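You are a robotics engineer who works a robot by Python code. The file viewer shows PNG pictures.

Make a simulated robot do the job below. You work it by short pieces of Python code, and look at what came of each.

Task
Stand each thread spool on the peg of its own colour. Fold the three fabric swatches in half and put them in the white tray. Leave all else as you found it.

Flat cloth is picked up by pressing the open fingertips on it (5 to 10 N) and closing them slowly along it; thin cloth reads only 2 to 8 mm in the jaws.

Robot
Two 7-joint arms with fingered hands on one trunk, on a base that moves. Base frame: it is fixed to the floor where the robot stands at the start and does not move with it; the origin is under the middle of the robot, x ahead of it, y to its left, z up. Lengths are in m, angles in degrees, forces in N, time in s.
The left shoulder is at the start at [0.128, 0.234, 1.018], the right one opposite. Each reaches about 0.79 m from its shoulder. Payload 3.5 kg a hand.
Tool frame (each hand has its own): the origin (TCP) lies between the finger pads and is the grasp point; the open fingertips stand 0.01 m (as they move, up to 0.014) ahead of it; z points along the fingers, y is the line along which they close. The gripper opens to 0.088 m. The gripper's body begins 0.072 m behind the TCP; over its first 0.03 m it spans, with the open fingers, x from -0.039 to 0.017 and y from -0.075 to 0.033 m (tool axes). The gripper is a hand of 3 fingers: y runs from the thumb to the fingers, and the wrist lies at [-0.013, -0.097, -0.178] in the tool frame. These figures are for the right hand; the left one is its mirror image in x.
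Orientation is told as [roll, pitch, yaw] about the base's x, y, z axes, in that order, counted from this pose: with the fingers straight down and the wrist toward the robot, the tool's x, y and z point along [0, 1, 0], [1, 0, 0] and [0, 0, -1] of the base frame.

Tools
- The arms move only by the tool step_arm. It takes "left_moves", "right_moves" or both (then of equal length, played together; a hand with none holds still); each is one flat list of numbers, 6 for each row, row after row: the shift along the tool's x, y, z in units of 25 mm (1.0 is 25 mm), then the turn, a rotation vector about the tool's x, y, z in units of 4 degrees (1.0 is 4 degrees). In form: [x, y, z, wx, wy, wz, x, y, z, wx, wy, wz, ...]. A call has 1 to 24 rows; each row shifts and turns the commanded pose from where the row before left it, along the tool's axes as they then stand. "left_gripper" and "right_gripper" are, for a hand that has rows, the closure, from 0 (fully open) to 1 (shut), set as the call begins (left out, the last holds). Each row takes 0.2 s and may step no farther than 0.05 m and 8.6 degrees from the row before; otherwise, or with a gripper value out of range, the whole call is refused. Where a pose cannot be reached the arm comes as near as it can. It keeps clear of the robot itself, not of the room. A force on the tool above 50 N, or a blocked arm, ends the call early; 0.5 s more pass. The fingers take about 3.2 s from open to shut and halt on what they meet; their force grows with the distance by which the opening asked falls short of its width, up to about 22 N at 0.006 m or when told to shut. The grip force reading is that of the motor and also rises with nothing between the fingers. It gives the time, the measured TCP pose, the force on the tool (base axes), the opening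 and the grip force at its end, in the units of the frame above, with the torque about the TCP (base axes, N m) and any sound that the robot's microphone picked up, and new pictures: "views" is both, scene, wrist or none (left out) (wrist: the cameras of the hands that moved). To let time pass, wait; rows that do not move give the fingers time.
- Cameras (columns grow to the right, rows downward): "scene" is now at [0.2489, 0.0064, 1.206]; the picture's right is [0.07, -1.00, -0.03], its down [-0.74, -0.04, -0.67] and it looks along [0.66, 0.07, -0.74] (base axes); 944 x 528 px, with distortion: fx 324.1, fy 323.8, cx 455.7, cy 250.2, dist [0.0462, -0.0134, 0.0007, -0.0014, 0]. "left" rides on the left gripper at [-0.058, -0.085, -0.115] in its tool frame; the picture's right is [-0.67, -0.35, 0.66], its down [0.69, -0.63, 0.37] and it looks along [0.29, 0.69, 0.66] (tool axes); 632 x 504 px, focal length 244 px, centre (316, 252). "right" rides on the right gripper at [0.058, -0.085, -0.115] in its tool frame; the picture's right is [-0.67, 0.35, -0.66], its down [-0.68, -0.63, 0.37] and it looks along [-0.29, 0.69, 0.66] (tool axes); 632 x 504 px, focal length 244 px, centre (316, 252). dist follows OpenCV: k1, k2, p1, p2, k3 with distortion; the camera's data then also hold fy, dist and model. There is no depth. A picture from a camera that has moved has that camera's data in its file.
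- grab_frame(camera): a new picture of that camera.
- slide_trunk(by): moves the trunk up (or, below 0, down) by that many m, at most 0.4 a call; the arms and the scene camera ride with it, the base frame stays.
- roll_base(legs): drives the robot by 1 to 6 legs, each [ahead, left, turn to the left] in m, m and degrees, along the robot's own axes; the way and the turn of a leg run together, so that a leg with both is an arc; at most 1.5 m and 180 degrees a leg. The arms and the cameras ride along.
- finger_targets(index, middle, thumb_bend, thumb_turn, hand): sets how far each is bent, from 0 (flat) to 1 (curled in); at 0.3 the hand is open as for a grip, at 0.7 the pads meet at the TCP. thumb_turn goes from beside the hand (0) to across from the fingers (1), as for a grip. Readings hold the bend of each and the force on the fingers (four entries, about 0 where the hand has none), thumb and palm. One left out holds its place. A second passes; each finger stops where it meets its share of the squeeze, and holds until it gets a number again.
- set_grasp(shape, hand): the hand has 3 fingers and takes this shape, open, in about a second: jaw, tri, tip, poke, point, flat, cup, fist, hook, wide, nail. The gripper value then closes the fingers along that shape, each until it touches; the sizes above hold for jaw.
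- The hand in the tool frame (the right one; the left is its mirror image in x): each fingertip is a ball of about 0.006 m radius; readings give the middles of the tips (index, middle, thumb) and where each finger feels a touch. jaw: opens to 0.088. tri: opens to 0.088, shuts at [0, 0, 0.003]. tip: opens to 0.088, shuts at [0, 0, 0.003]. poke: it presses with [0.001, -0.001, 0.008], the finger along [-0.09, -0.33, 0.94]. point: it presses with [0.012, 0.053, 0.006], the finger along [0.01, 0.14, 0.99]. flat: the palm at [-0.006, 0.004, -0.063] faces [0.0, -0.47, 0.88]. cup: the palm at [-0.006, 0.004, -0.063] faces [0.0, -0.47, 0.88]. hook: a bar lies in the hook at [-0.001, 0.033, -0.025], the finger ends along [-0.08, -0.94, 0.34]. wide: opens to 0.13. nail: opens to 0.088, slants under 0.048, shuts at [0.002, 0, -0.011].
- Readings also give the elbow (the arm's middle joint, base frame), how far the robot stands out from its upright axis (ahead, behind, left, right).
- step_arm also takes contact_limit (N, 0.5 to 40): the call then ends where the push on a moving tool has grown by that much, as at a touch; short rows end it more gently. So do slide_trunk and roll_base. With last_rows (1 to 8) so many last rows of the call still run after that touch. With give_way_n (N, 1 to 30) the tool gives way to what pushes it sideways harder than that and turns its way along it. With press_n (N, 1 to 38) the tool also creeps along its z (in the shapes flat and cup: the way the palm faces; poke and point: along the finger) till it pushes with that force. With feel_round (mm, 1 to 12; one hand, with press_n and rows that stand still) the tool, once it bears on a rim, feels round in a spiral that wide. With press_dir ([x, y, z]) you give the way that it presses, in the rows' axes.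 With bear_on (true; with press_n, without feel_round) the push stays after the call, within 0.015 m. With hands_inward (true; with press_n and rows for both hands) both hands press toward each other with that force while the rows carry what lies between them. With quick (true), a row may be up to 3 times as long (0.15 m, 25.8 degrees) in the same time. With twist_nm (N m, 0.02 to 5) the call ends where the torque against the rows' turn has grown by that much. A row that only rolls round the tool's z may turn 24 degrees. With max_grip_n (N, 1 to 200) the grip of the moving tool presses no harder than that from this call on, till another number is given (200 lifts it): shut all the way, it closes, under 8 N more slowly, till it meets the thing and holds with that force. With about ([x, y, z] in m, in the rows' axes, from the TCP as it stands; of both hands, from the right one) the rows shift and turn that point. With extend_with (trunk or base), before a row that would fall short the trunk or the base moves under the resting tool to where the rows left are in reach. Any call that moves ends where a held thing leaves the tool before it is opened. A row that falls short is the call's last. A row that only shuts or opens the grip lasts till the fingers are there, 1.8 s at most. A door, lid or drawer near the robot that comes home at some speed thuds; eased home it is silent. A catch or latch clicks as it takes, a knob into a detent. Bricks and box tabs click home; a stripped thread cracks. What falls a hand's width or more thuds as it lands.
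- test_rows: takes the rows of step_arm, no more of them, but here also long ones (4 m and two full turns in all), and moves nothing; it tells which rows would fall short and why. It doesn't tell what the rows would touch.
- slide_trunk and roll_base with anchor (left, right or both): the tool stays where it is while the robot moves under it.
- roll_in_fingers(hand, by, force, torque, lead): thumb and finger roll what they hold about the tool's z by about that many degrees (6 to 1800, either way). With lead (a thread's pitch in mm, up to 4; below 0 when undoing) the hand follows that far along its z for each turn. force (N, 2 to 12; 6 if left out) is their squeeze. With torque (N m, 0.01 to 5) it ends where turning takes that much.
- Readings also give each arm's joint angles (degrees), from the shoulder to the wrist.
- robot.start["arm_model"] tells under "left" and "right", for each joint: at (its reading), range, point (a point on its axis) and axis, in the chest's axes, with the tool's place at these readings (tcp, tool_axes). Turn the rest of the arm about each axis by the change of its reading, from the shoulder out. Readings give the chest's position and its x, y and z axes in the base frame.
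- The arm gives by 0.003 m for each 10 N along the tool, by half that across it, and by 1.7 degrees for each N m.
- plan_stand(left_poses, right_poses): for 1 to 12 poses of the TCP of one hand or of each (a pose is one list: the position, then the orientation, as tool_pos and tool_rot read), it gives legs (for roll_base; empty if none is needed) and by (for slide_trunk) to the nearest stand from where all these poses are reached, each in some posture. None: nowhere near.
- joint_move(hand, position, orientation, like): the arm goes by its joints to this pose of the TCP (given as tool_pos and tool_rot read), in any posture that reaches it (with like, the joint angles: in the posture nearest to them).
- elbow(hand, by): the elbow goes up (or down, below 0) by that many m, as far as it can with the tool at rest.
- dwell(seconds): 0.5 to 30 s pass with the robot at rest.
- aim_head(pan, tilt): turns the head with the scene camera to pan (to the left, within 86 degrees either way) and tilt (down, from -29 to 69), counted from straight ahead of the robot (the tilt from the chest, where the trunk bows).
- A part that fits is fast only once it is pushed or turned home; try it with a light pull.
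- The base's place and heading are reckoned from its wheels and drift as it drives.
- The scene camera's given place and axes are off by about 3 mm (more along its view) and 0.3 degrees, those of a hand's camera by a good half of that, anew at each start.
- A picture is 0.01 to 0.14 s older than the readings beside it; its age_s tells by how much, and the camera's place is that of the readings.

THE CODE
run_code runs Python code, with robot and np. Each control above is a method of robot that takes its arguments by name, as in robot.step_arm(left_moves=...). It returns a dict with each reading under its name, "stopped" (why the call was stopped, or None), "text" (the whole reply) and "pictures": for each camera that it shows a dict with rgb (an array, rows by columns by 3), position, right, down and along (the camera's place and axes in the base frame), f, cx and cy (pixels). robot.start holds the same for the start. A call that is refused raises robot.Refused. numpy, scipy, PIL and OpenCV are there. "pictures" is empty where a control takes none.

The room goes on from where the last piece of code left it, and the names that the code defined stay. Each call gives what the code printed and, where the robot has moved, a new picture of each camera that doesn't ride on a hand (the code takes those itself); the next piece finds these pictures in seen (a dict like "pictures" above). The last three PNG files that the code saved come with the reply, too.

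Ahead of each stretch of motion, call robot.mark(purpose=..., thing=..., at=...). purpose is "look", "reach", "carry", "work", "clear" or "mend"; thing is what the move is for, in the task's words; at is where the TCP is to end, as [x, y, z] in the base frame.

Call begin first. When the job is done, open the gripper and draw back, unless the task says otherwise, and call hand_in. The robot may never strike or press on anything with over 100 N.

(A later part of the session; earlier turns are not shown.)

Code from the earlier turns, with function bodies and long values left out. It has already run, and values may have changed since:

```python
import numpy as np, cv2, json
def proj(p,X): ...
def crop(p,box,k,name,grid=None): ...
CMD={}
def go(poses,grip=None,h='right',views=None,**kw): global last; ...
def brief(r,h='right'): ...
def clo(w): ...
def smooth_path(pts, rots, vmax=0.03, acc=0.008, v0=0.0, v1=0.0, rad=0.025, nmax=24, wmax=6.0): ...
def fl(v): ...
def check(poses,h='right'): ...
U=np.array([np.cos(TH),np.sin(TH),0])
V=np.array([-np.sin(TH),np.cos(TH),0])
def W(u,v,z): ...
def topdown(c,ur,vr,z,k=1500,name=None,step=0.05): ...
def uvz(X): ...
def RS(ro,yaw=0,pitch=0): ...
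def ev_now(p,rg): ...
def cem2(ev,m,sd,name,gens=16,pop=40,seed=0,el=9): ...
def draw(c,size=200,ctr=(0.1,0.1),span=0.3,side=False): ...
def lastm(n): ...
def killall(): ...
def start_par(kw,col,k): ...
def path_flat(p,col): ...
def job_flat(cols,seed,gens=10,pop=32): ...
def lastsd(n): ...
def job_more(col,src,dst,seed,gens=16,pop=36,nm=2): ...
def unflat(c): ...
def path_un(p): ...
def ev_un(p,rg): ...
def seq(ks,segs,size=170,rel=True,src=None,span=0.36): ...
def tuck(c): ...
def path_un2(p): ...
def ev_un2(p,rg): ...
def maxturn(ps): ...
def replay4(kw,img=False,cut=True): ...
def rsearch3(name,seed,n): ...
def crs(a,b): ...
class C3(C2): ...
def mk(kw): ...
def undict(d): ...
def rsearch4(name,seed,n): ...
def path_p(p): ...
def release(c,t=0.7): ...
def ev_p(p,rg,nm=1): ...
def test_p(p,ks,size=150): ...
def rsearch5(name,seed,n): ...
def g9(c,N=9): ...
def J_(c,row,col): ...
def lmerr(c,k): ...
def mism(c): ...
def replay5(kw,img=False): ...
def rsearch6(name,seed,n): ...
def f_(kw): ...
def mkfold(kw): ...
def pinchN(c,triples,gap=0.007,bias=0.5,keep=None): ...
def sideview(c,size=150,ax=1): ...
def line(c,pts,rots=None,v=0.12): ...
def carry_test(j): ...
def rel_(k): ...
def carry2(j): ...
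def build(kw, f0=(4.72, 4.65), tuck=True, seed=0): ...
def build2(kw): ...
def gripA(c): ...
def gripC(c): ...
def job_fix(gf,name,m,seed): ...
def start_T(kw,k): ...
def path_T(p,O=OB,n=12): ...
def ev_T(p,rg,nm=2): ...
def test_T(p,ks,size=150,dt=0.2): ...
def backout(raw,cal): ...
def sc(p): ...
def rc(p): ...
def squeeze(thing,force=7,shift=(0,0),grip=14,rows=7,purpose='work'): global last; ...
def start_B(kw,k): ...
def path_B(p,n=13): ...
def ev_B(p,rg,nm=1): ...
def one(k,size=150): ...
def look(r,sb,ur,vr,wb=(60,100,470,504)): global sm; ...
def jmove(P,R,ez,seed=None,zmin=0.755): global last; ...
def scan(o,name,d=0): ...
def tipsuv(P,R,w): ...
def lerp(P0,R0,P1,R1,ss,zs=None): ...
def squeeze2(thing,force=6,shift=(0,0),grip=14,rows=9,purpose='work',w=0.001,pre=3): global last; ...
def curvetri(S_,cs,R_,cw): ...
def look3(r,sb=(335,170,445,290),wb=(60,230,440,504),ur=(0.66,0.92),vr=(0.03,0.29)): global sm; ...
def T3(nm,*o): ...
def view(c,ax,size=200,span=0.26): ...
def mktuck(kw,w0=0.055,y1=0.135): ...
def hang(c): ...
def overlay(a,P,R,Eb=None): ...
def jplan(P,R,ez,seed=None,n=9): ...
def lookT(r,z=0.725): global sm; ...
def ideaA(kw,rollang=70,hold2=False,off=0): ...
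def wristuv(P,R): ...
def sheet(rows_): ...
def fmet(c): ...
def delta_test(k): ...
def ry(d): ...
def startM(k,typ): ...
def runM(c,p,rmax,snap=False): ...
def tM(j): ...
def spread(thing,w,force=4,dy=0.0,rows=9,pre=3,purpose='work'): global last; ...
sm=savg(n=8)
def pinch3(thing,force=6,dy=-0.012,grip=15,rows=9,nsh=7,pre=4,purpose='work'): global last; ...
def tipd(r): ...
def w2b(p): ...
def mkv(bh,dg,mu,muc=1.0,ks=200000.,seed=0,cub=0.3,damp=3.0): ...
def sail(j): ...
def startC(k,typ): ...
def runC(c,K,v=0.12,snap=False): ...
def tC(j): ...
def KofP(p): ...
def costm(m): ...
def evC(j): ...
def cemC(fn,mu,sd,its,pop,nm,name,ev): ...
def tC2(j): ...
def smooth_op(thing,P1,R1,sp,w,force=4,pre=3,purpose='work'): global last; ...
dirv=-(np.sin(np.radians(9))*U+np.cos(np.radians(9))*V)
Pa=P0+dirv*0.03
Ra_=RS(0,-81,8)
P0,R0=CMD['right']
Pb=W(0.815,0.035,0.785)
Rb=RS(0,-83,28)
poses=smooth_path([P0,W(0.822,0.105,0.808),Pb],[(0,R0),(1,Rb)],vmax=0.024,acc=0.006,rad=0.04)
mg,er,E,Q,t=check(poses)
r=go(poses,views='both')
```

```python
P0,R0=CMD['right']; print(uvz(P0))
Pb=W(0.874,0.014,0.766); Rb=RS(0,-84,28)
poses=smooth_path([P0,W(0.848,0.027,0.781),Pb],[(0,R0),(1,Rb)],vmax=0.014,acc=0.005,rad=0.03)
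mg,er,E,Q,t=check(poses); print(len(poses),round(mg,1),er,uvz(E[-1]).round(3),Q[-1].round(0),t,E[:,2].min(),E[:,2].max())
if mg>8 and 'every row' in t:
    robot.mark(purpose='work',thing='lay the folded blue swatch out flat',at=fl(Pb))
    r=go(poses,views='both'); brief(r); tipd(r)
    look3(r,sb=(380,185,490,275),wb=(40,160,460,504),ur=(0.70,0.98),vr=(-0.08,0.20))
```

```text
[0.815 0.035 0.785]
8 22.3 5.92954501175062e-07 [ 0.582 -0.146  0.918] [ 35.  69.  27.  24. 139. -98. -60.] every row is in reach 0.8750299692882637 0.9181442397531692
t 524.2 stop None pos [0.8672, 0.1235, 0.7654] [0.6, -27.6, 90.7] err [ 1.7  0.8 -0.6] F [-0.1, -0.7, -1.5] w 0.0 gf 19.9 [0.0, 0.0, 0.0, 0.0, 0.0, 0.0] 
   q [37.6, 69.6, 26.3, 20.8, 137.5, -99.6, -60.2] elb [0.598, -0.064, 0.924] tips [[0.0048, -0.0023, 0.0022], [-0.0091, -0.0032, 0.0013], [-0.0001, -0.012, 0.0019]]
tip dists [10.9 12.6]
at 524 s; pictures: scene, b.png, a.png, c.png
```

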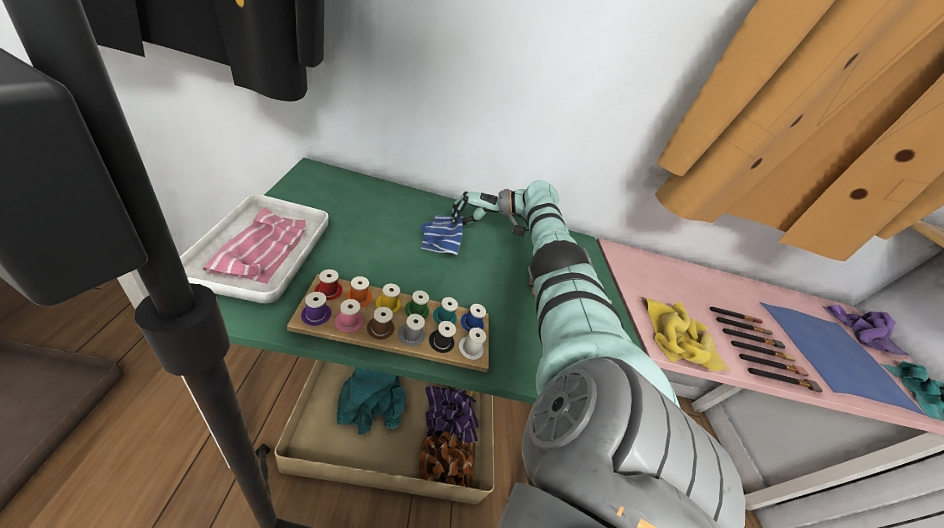

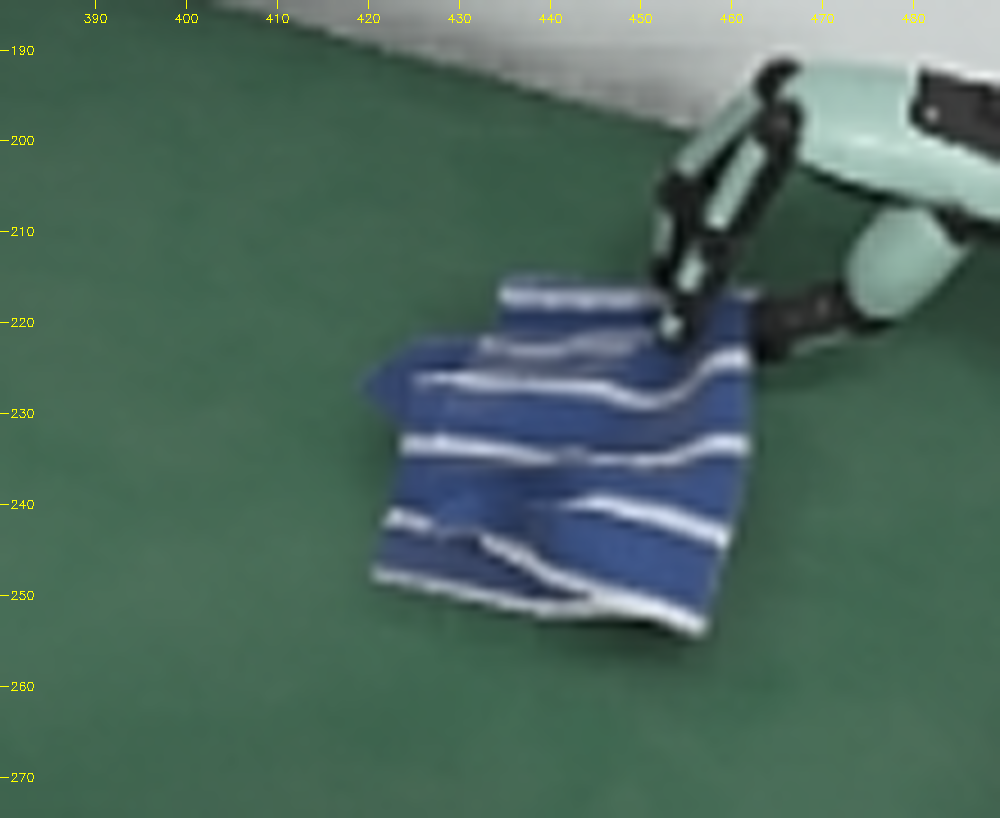

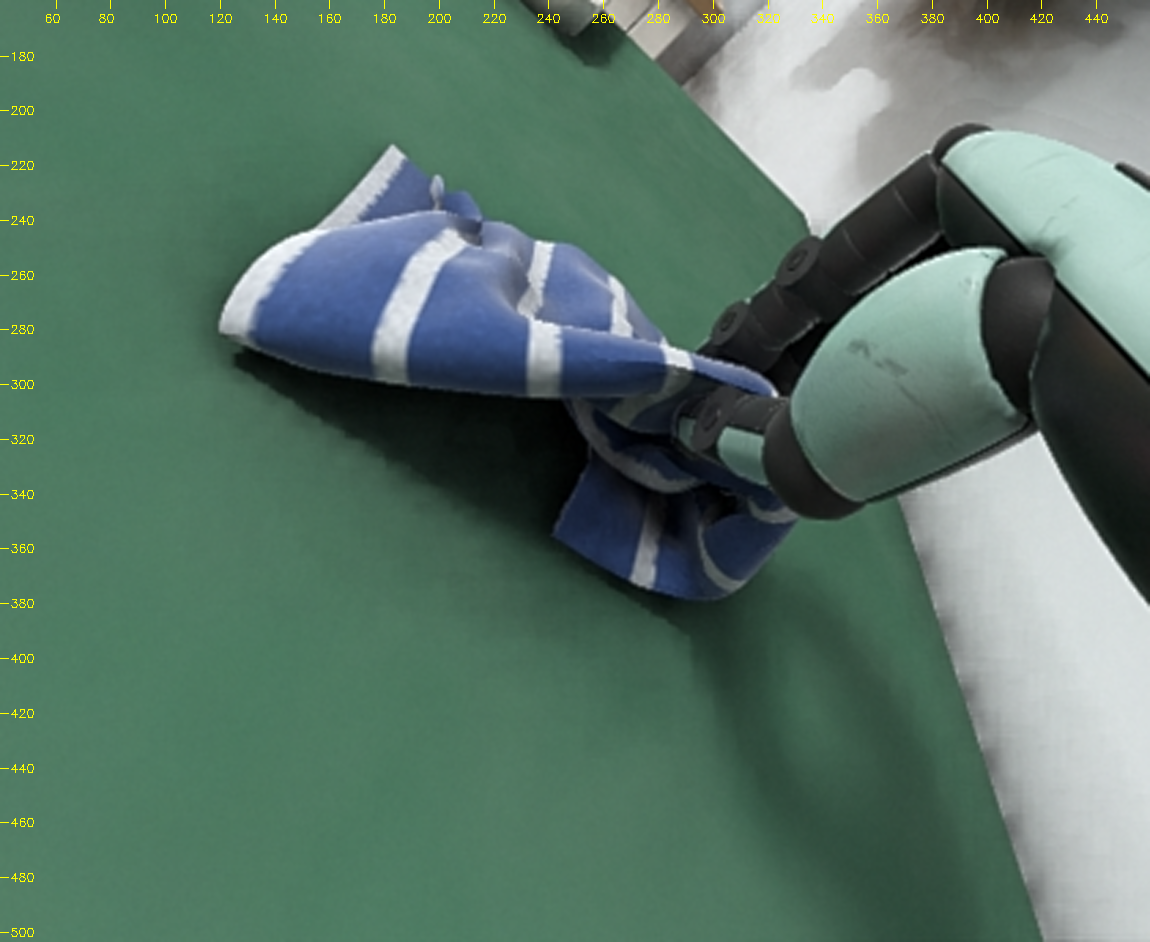

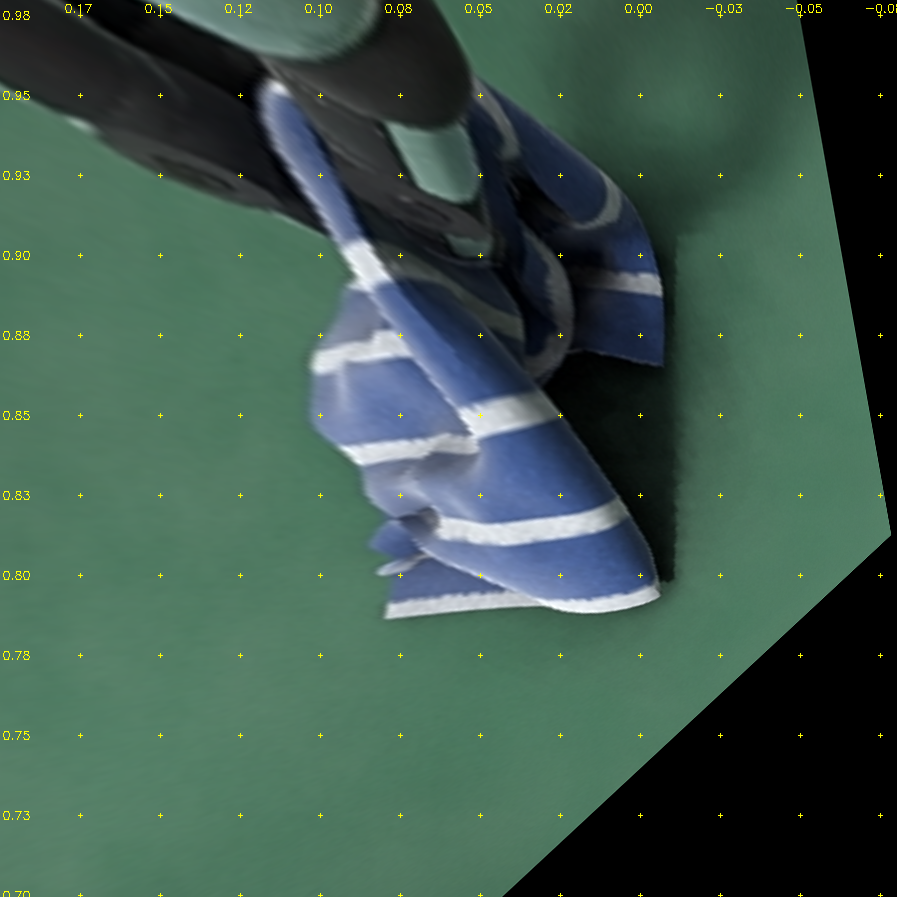

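```python
P0,R0=CMD['right']
Pb=W(0.782,0.000,0.750); Rb=RS(14,-86,30)
poses=smooth_path([P0,W(0.85,0.010,0.754),Pb],[(0,R0),(0.5,RS(9,-85,29)),(1,Rb)],vmax=0.014,acc=0.005,rad=0.03)
mg,er,E,Q,t=check(poses); print(len(poses),round(mg,1),er,uvz(E[-1]).round(3),Q[-1].round(0),t,E[:,2].min(),E[:,2].max(),Q[:,3].min())
if mg>8 and 'every row' in t:
    robot.mark(purpose='work',thing='lay the folded blue swatch out flat',at=fl(Pb))
    r=go(poses,views='both'); brief(r); tipd(r)
    look3(r,sb=(385,200,495,300),wb=(40,160,460,504),ur=(0.66,0.94),vr=(-0.08,0.20))
```

```text
10 12.4 5.250812720087464e-07 [ 0.539 -0.211  0.868] [  13.   61.   35.   51.  152. -105.  -42.] every row is in reach 0.8683763195607677 0.9157640942850725 24.966052564763096
t 526.6 stop None pos [0.7765, 0.0975, 0.7509] [14.5, -29.5, 92.8] err [0.6 0.1 0.9] F [1.8, 0.6, 0.3] w 0.0 gf 20.1 [0.0, 0.0, 0.1, 0.0, 0.1, 0.1] 
   q [15.6, 59.1, 39.8, 50.6, 146.8, -109.3, -38.2] elb [0.559, -0.133, 0.86] tips [[0.0048, -0.0023, 0.0022], [-0.0091, -0.0032, 0.0013], [-0.0001, -0.012, 0.0019]]
tip dists [10.9 12.6]
at 527 s; pictures: scene, b.png, a.png, c.png
```

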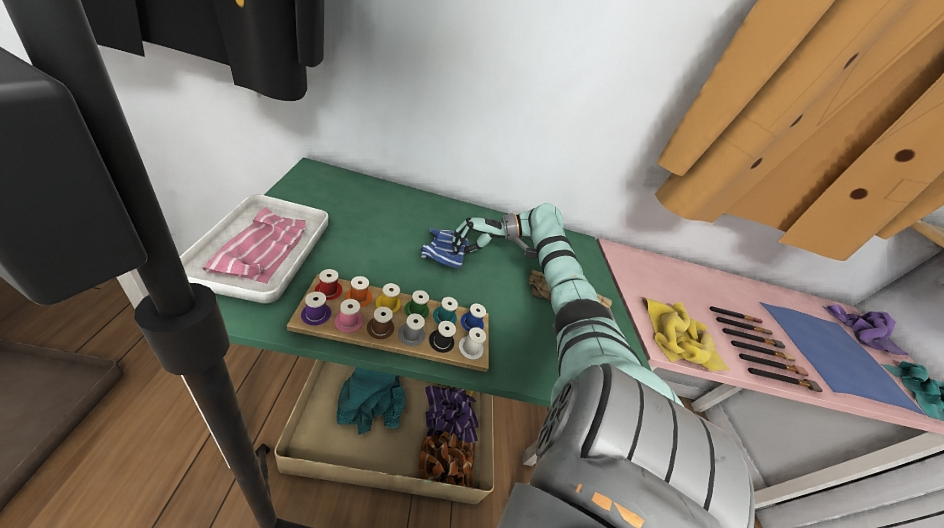

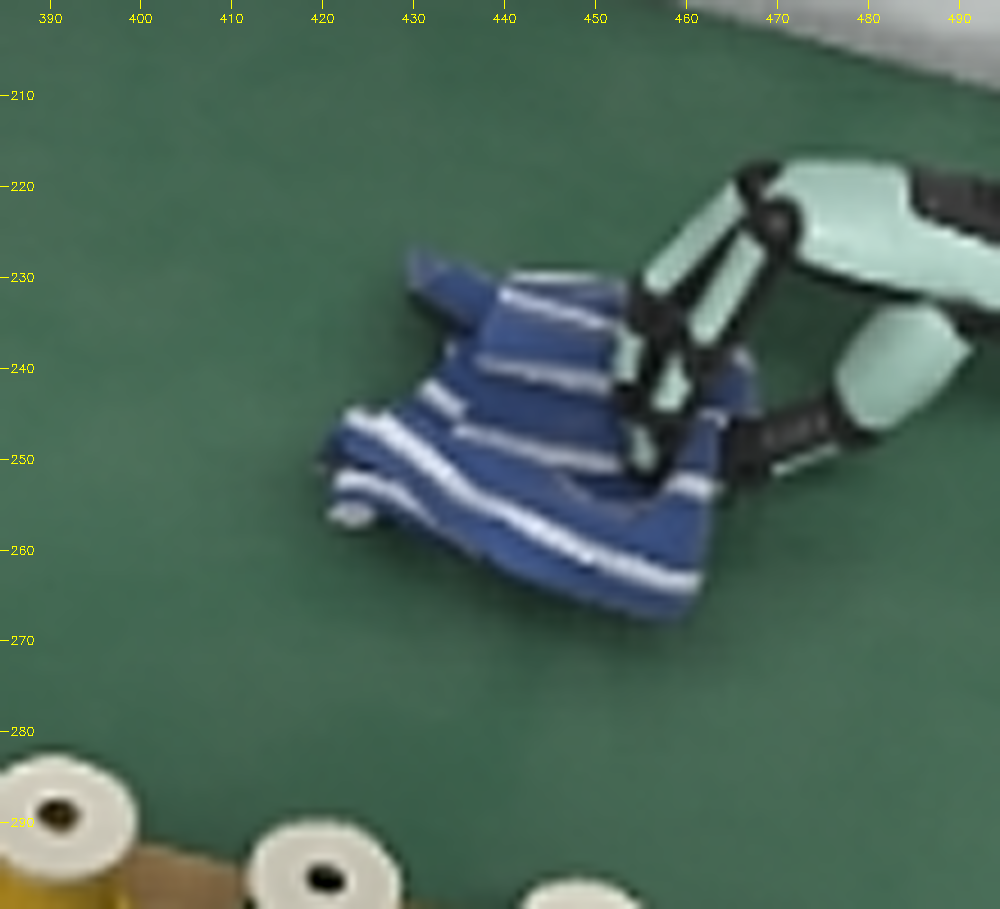

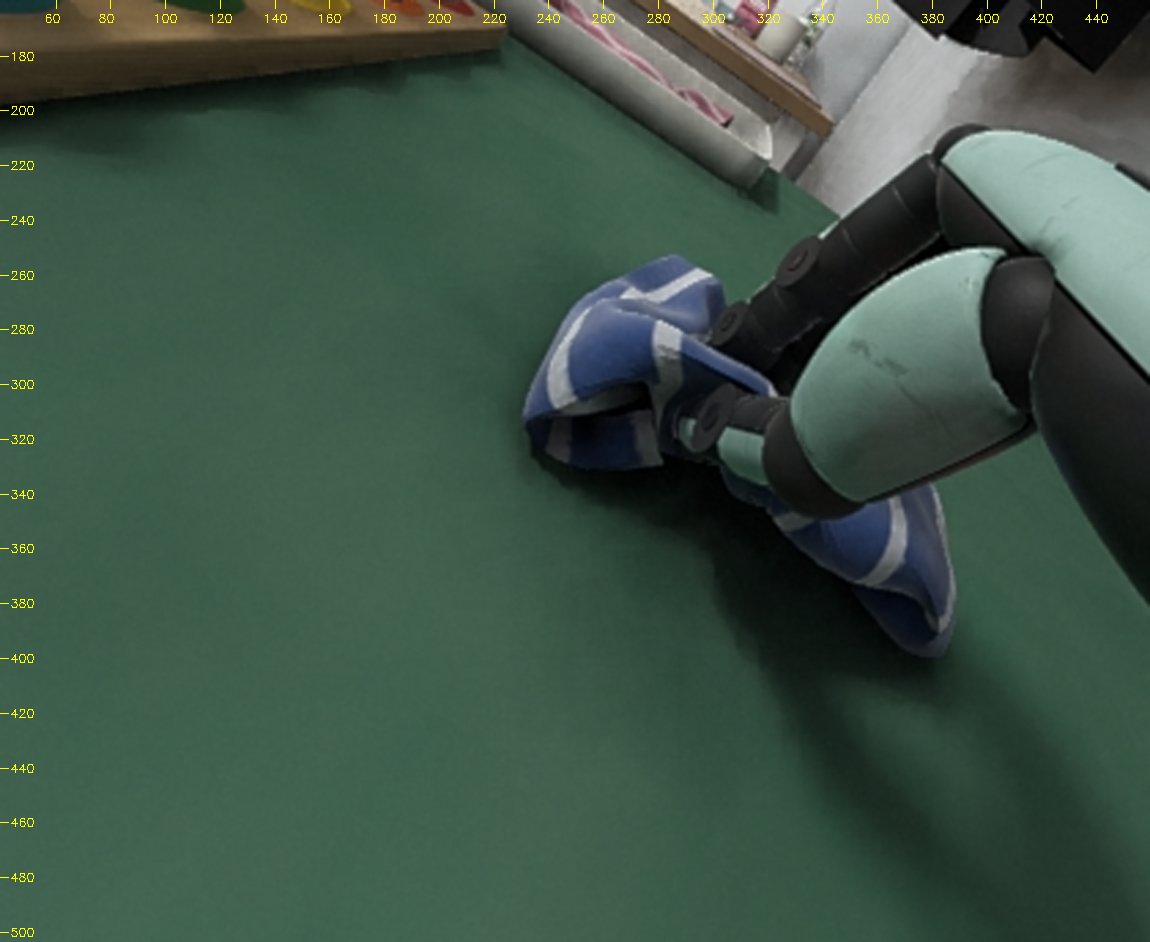

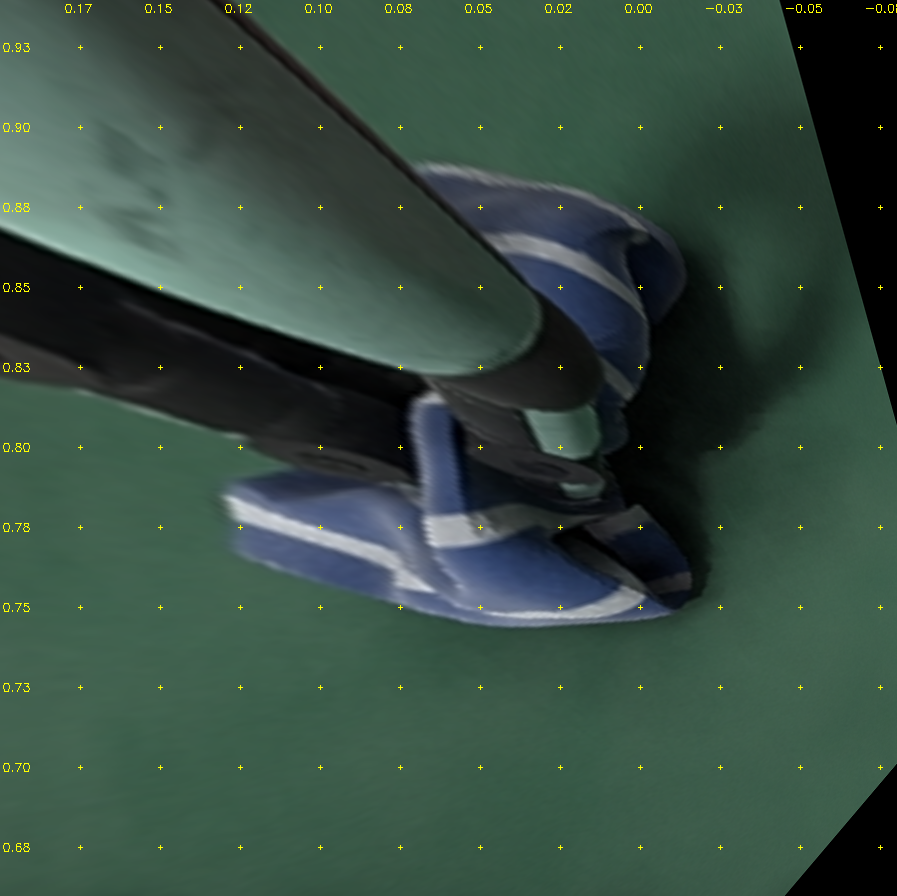

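```python
P0,R0=CMD['right']
Pb=W(0.878,0.004,0.760); Rb=RS(-4,-83,28)
poses=smooth_path([P0,W(0.825,0.006,0.770),Pb],[(0,R0),(0.7,Rb),(1,Rb)],vmax=0.018,acc=0.005,rad=0.04)
mg,er,E,Q,t=check(poses); print(len(poses),round(mg,1),er,uvz(E[-1]).round(3),Q[-1].round(0),t,E[:,2].min(),E[:,2].max(),Q[:,3].min())
if mg>8 and 'every row' in t:
    robot.mark(purpose='mend',thing='pull the near end of the folded blue swatch flat again',at=fl(Pb))
    r=go(poses,views='both'); brief(r); tipd(r)
    look3(r,sb=(390,190,490,275),wb=(40,160,460,504),ur=(0.72,0.96),vr=(-0.07,0.17))
```

```text
9 18.0 2.400936089032223e-07 [ 0.569 -0.16   0.89 ] [ 29.  64.  41.  35. 127. -95. -58.] every row is in reach 0.8583457049840351 0.8900497158425653 34.56331712566433
t 528.8 stop None pos [0.8715, 0.1136, 0.7597] [-3.6, -27.6, 90.0] err [ 0.8  0.3 -0.3] F [-2.1, 0.5, -1.7] w 0.0 gf 20.5 [0.1, 0.1, 0.0, 0.1, 0.0, 0.0] 
   q [29.7, 64.3, 40.3, 33.6, 126.9, -95.5, -58.3] elb [0.585, -0.0861, 0.893] tips [[0.0048, -0.0023, 0.0022], [-0.0091, -0.0032, 0.0013], [-0.0001, -0.012, 0.0019]]
tip dists [10.9 12.6]
at 529 s; pictures: scene, b.png, a.png, c.png
```

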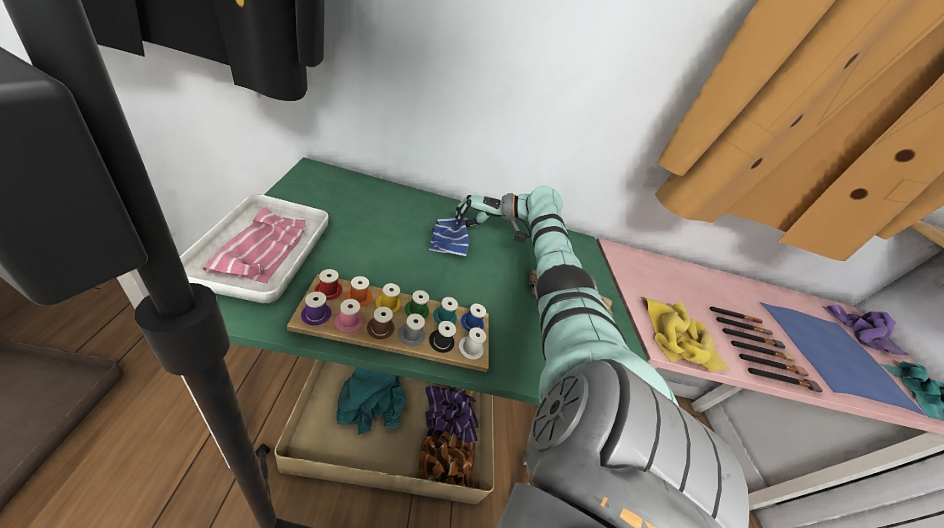

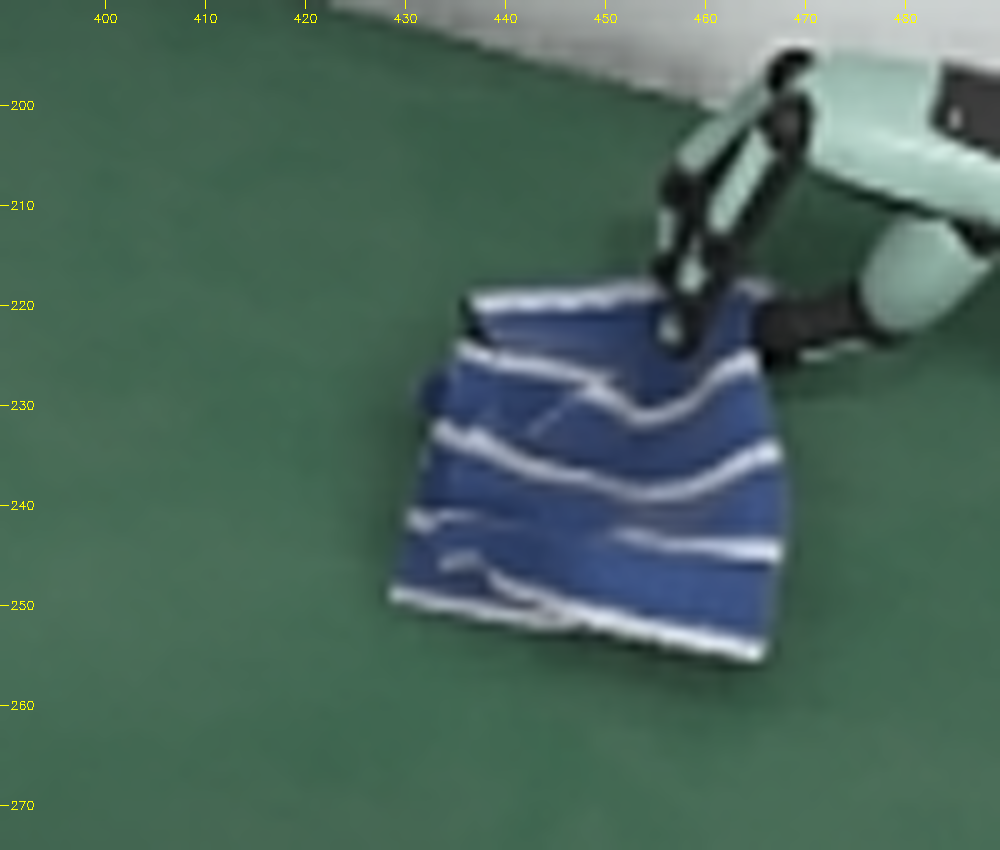

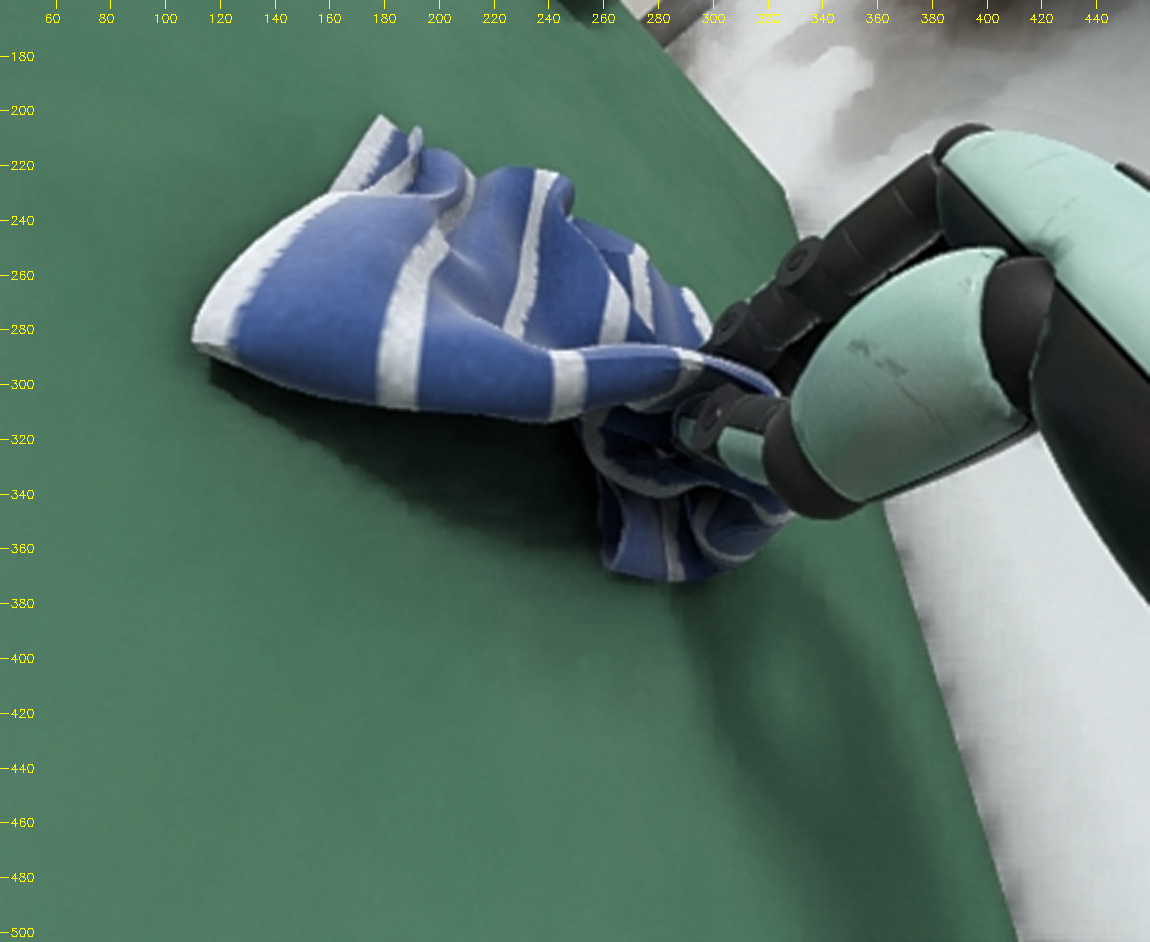

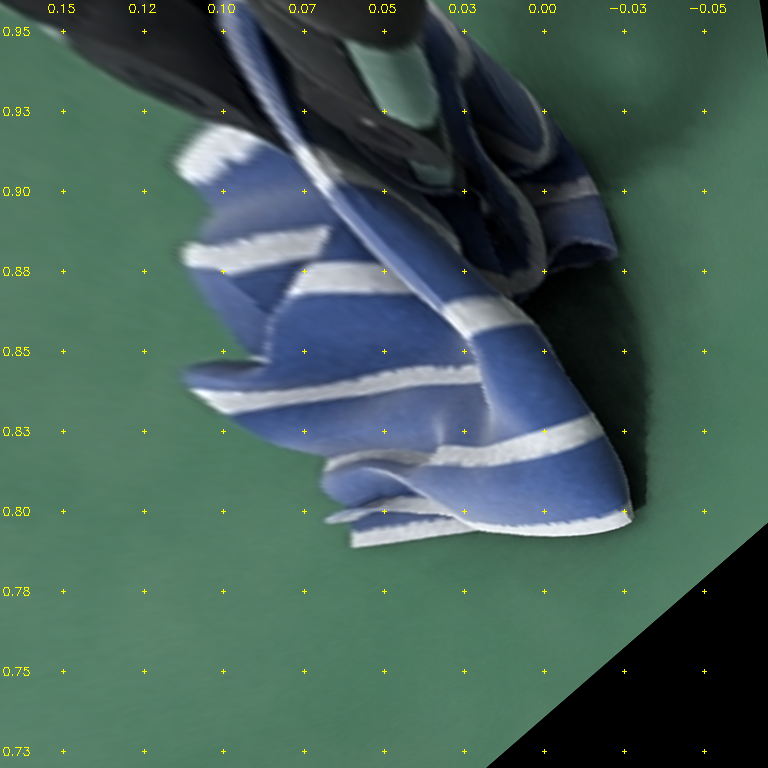

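```python
P0,R0=CMD['right']
robot.mark(purpose='clear',thing='let go of the fold of the blue swatch',at=fl(P0-R0[:,2]*0.05))
r=go([(P0+[0,0,-0.003],R0),(P0+[0,0,-0.006],R0),(P0+[0,0,-0.006],R0),(P0+[0,0,-0.006],R0)],grip=clo(0.044))
P0,R0=CMD['right']
Ph=W(0.812,0.015,0.795); Rh=RS(1,0,0)
poses=smooth_path([P0,P0-R0[:,2]*0.06,W(0.84,0.0,0.815),Ph],[(0,R0),(0.22,R0),(1,Rh)],vmax=0.016,acc=0.008,rad=0.025,wmax=8)
mg,er,E,Q,t=check(poses); print(len(poses),maxturn(poses),round(mg,1),er,uvz(E[-1]).round(3),Q[-1].round(0),t,E[:,2].min(),E[:,2].max(),Q[:,3].min())
if mg>8 and 'every row' in t:
    robot.mark(purpose='reach',thing='near end of the folded blue swatch',at=fl(W(0.815,0.015,0.735)))
    r=go(poses,views='both'); brief(r)
    look3(r,sb=(400,190,500,275),wb=(120,220,460,504),ur=(0.72,0.96),vr=(-0.09,0.15))
```

```text
18 7.592184405003889 31.9 2.51196829914194e-07 [ 0.556 -0.244  0.986] [ -4.  86.  20.  97.  77. -85.  94.] every row is in reach 0.8769095800888834 0.9859201160297374 33.86249021007913
t 533.8 stop None pos [0.8048, 0.1169, 0.7958] [0.9, 0.3, 7.1] err [1.  0.9 0.8] F [0.9, 0.2, -1.0] w 0.0434 gf 0.0 [0.0, 0.1, 0.0, 0.0, 0.1, 0.0] 
   q [-2.0, 84.3, 20.2, 96.8, 77.2, -87.4, 93.1] elb [0.582, -0.171, 0.978] tips [[0.0052, 0.0276, 0.0024], [-0.0083, 0.0289, 0.0031], [-0.0003, -0.0298, 0.0027]]
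at 534 s; pictures: scene, b.png, a.png, c.png
```

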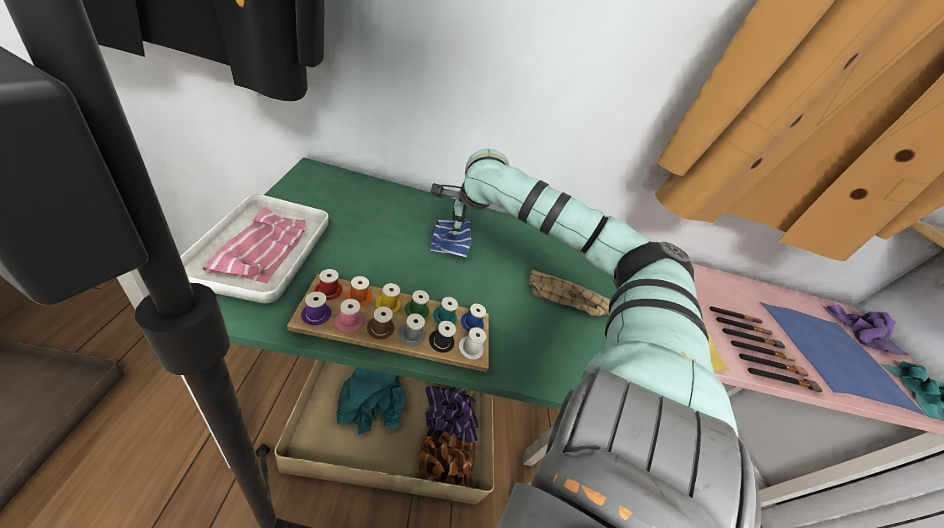

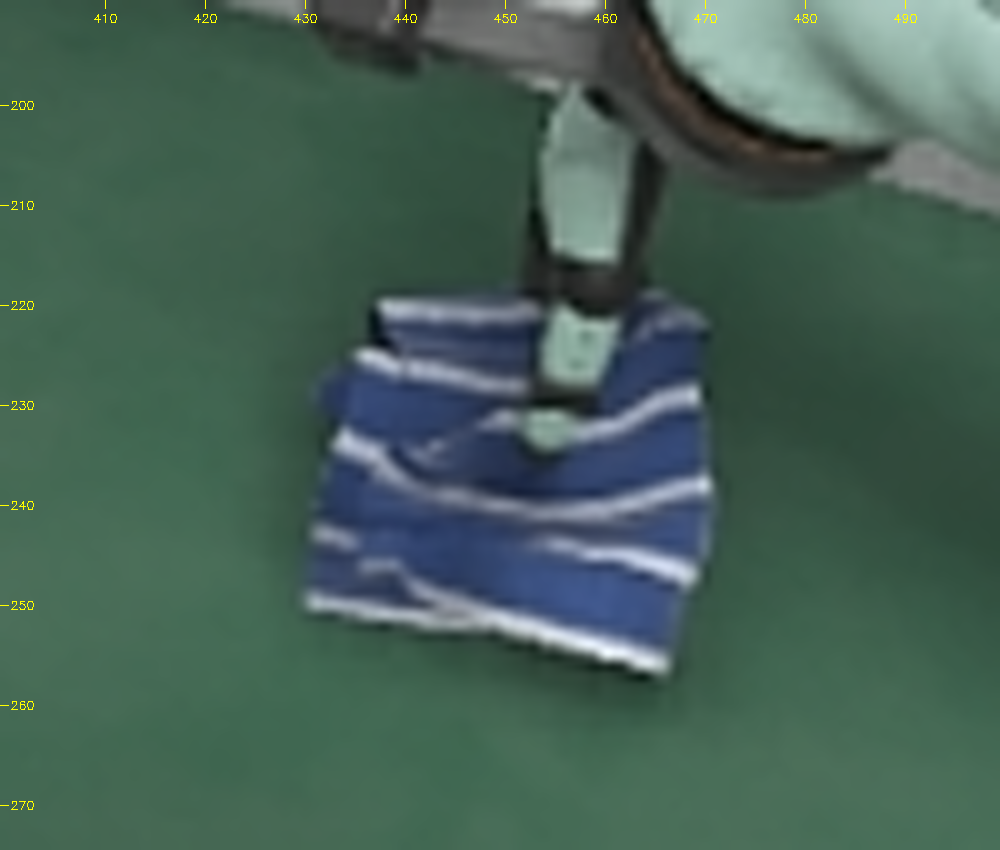

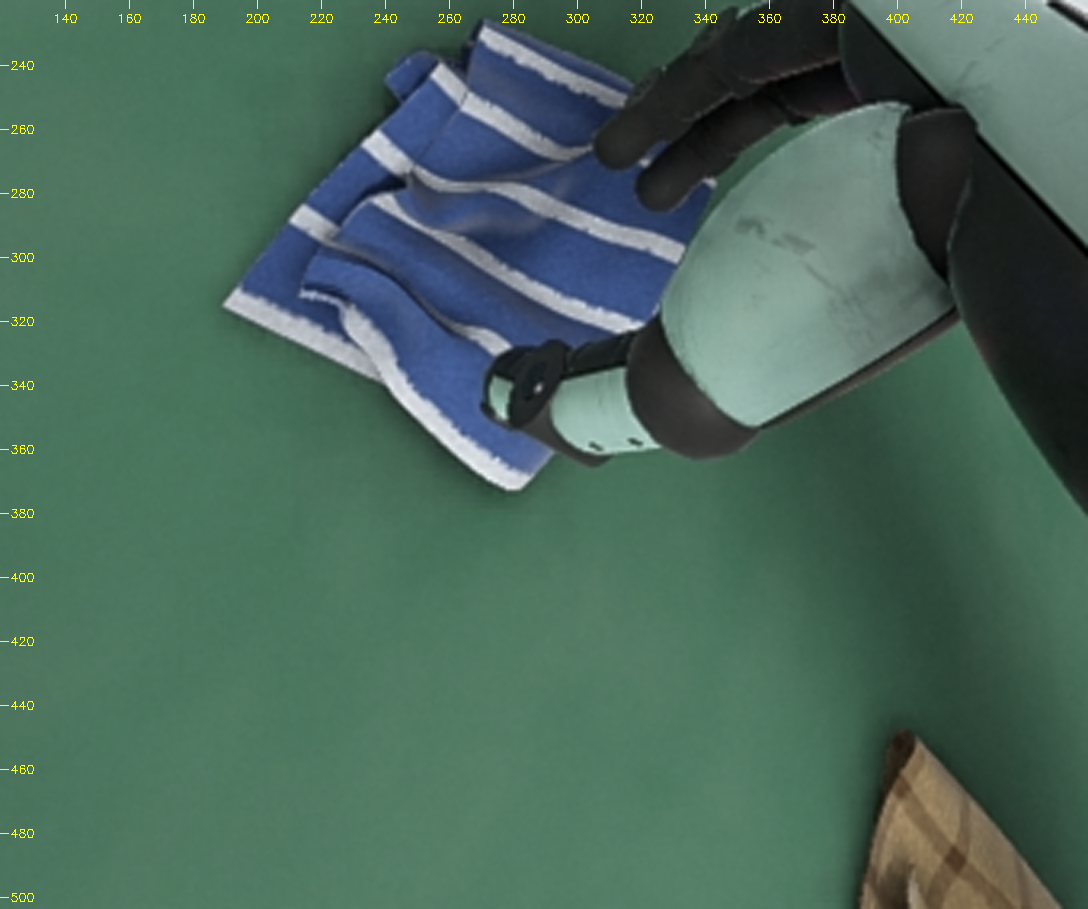

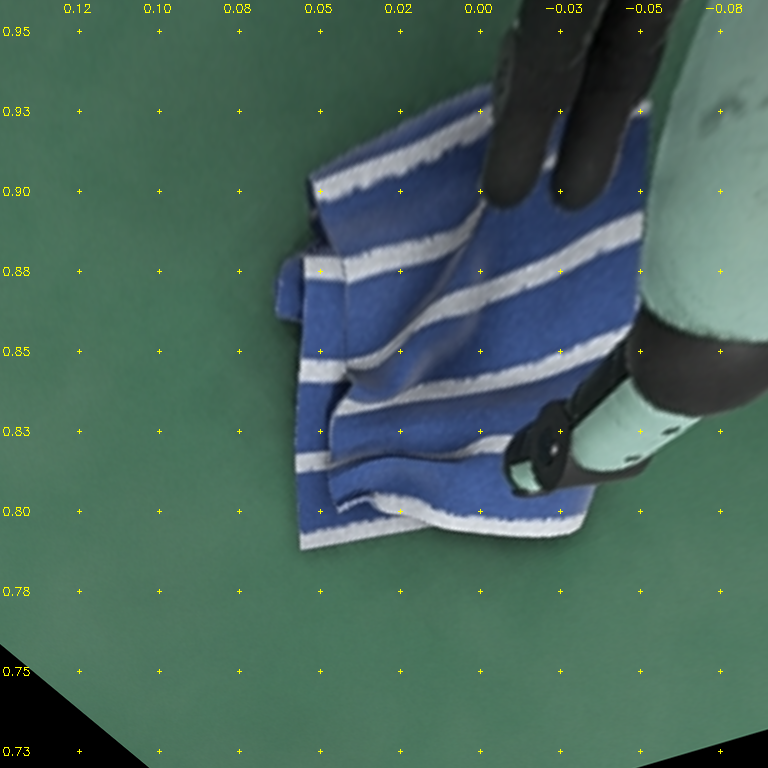

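```python
rp=r['pictures']['right']; cs_,cw_=sc(sm),rc(rp); rEnd=r
def stripe3d(nm,ps,pw,vs):
    # two image polylines of one stripe -> 3D points at given v
    def rays(c,pl):
        pl=np.array(pl,float); t=np.linspace(0,len(pl)-1,200); q=np.c_[np.interp(t,range(len(pl)),pl[:,0]),np.interp(t,range(len(pl)),pl[:,1])]
        return q
    A,B_=rays(cs_,ps),rays(cw_,pw); out=[]
    for v in vs:
        best=None
        us,zs=np.meshgrid(np.arange(0.76,0.92,0.001),np.arange(0.718,0.77,0.001)); X=us.ravel()[:,None]*U+v*V+zs.ravel()[:,None]*np.array([0,0,1.])
        e=0
        for c,Q_ in ((cs_,A),(cw_,B_)):
            px=np.array(proj(c,X)).reshape(-1,2); from scipy.spatial import cKDTree; e=e+cKDTree(Q_).query(px)[0]**2
        i=np.argmin(e); out.append((round(us.ravel()[i],3),v,round(zs.ravel()[i],3),round(float(np.sqrt(e[i])),1)))
    print(nm,out)
vs=(0.03,0.015,0.0,-0.015)
stripe3d('top s0',[(435,246),(438,246),(441,249),(448,251.5),(457,254),(466,256)],[(215,311),(225,314),(235,325),(243,340),(260,356),(281,370)],vs)
stripe3d('top s2',[(434,234),(439,238),(447,240.3),(455,241.2),(463,240.2),(470,238)],[(237,282),(255,292),(275,303),(295,313),(318,322)],vs)
stripe3d('top s3',[(441,235),(445,234),(450,231),(457,232.5),(463,231.5),(469,229)],[(250,275),(265,278),(280,279),(305,289),(333,299)],vs)
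for nm,a_,b_ in (('NR',(430,249.8),(190,315)),('Mn',(466.3,256.8),(281,373)),('D',(435.5,246.3),(213.5,311)),('b s1',(431,243),(212,286)),('b s2',(433.5,233.7),(234,263))): T3(nm,(cs_,a_),(cw_,b_))
crop(sm,(520,255,620,325),10,'b.png',10); topdown(cs_,(0.66,0.88),(-0.43,-0.15),0.722,3600,'c.png',step=0.025)
```

```text
top s0 [(np.float64(0.805), 0.03, np.float64(0.718), 0.2), (np.float64(0.798), 0.015, np.float64(0.722), 0.3), (np.float64(0.795), 0.0, np.float64(0.724), 0.2), (np.float64(0.795), -0.015, np.float64(0.724), 0.2)]
top s2 [(np.float64(0.832), 0.03, np.float64(0.727), 0.1), (np.float64(0.836), 0.015, np.float64(0.725), 0.2), (np.float64(0.84), 0.0, np.float64(0.724), 0.2), (np.float64(0.841), -0.015, np.float64(0.731), 0.2)]
top s3 [(np.float64(0.845), 0.03, np.float64(0.733), 0.1), (np.float64(0.851), 0.015, np.float64(0.742), 0.2), (np.float64(0.86), 0.0, np.float64(0.737), 0.2), (np.float64(0.861), -0.015, np.float64(0.746), 0.2)]
NR [0.7892 0.056  0.7204] [0.2 0.7]
Mn [ 0.7948 -0.0311  0.7217] [0.2 0.6]
D [0.799  0.0456 0.7267] [0.1 0.4]
b s1 [0.8169 0.0574 0.7183] [0.  0.1]
b s2 [0.8375 0.0572 0.7317] [0.1 0.3]
at 534 s; pictures: b.png, c.png
```

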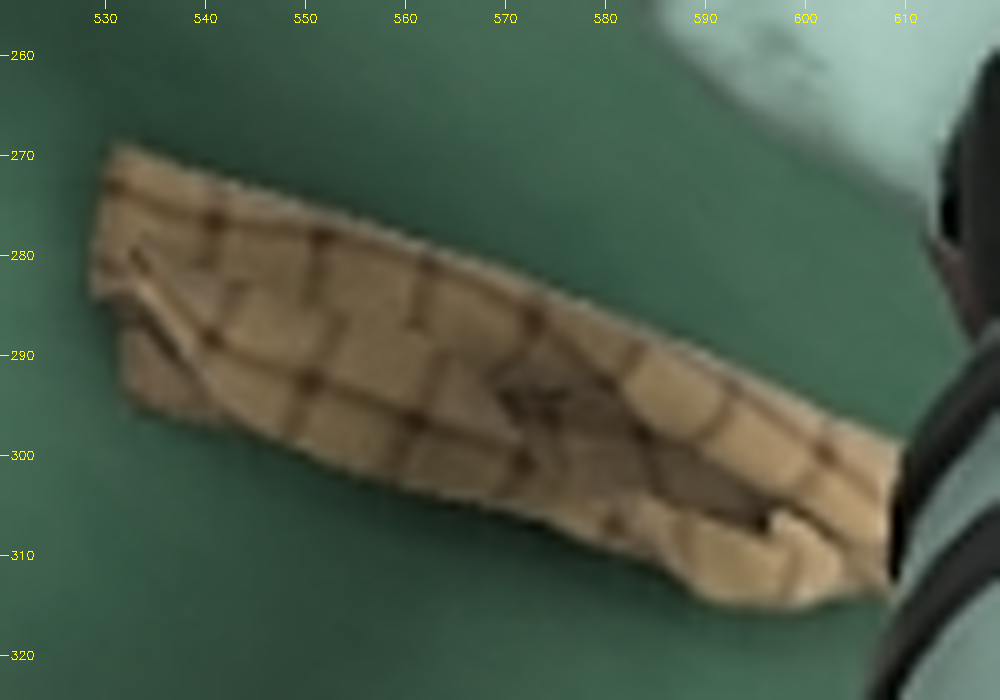

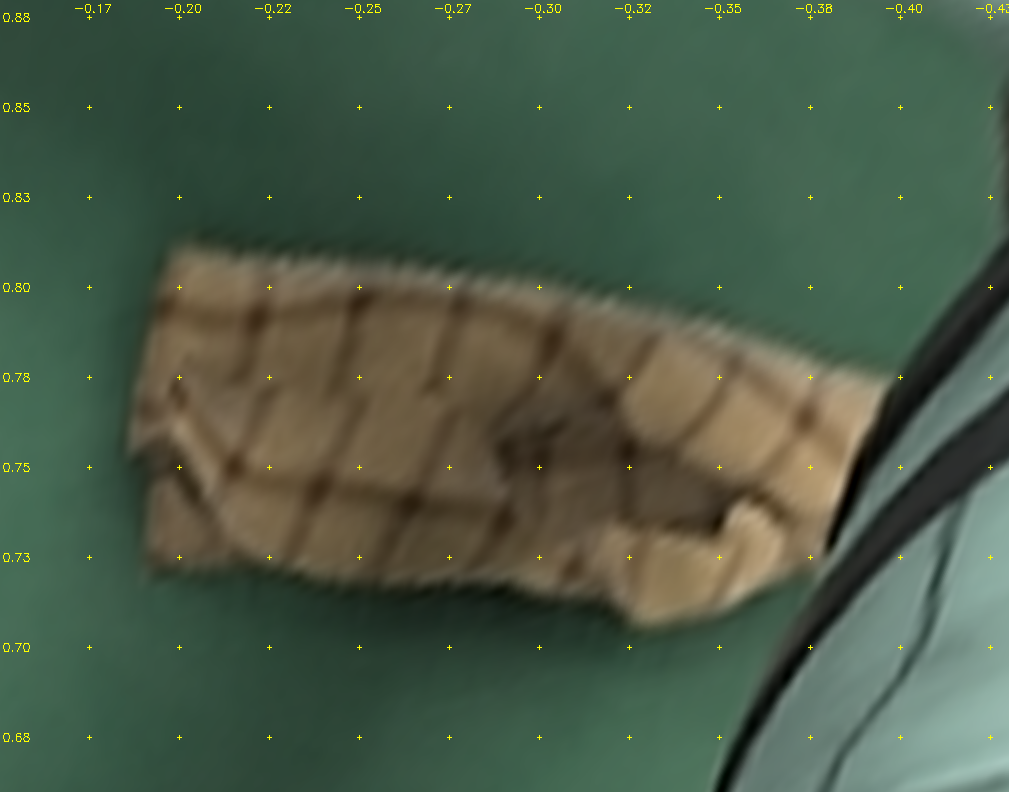

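```python
P0,R0=CMD['right']
P1=W(0.8165,0.0085,0.737); R1=RS(0.5,-2,1)
print(tipsuv(P1,R1,0.039))
poses=smooth_path([P0,P1],[(0,R0),(1,R1)],vmax=0.016,acc=0.005)
robot.mark(purpose='reach',thing='near end of the folded blue swatch',at=fl(P1))
r=go(poses,grip=clo(0.039),views='wrist'); crop(r['pictures']['right'],(160,180,420,440),3,'d.png',20)
r=pinch3('both layers at the near end of the blue swatch',force=6,dy=0.016,grip=20,rows=10,nsh=7,pre=4)
look3(r,sb=(400,190,500,275),wb=(120,180,460,464),ur=(0.72,0.96),vr=(-0.09,0.15))
```

```text
[array([0.8414, 0.0144, 0.7345]), array([0.8423, 0.0004, 0.7344]), array([0.7911, 0.0076, 0.7346])]
pressed at z 0.7306 [0.1, -2.4, 6.2]
t 539.8 stop None pos [0.8238, 0.1138, 0.7311] [0.4, -0.5, 9.4] err [0.  0.  2.6] F [-5.2, -0.1, 6.0] w 0.0 gf 20.1 [0.0, 0.0, 0.0, 0.1, 0.3, 0.0] 
   q [4.4, 78.0, 9.7, 89.8, 66.6, -76.9, 85.6] elb [0.579, -0.163, 0.939] tips [[0.0052, -0.0005, 0.0025], [-0.0082, -0.0003, 0.0031], [-0.0009, -0.0102, 0.0028]]
tip dists [11.5 12.3]
at 540 s; pictures: scene, b.png, a.png, c.png
```

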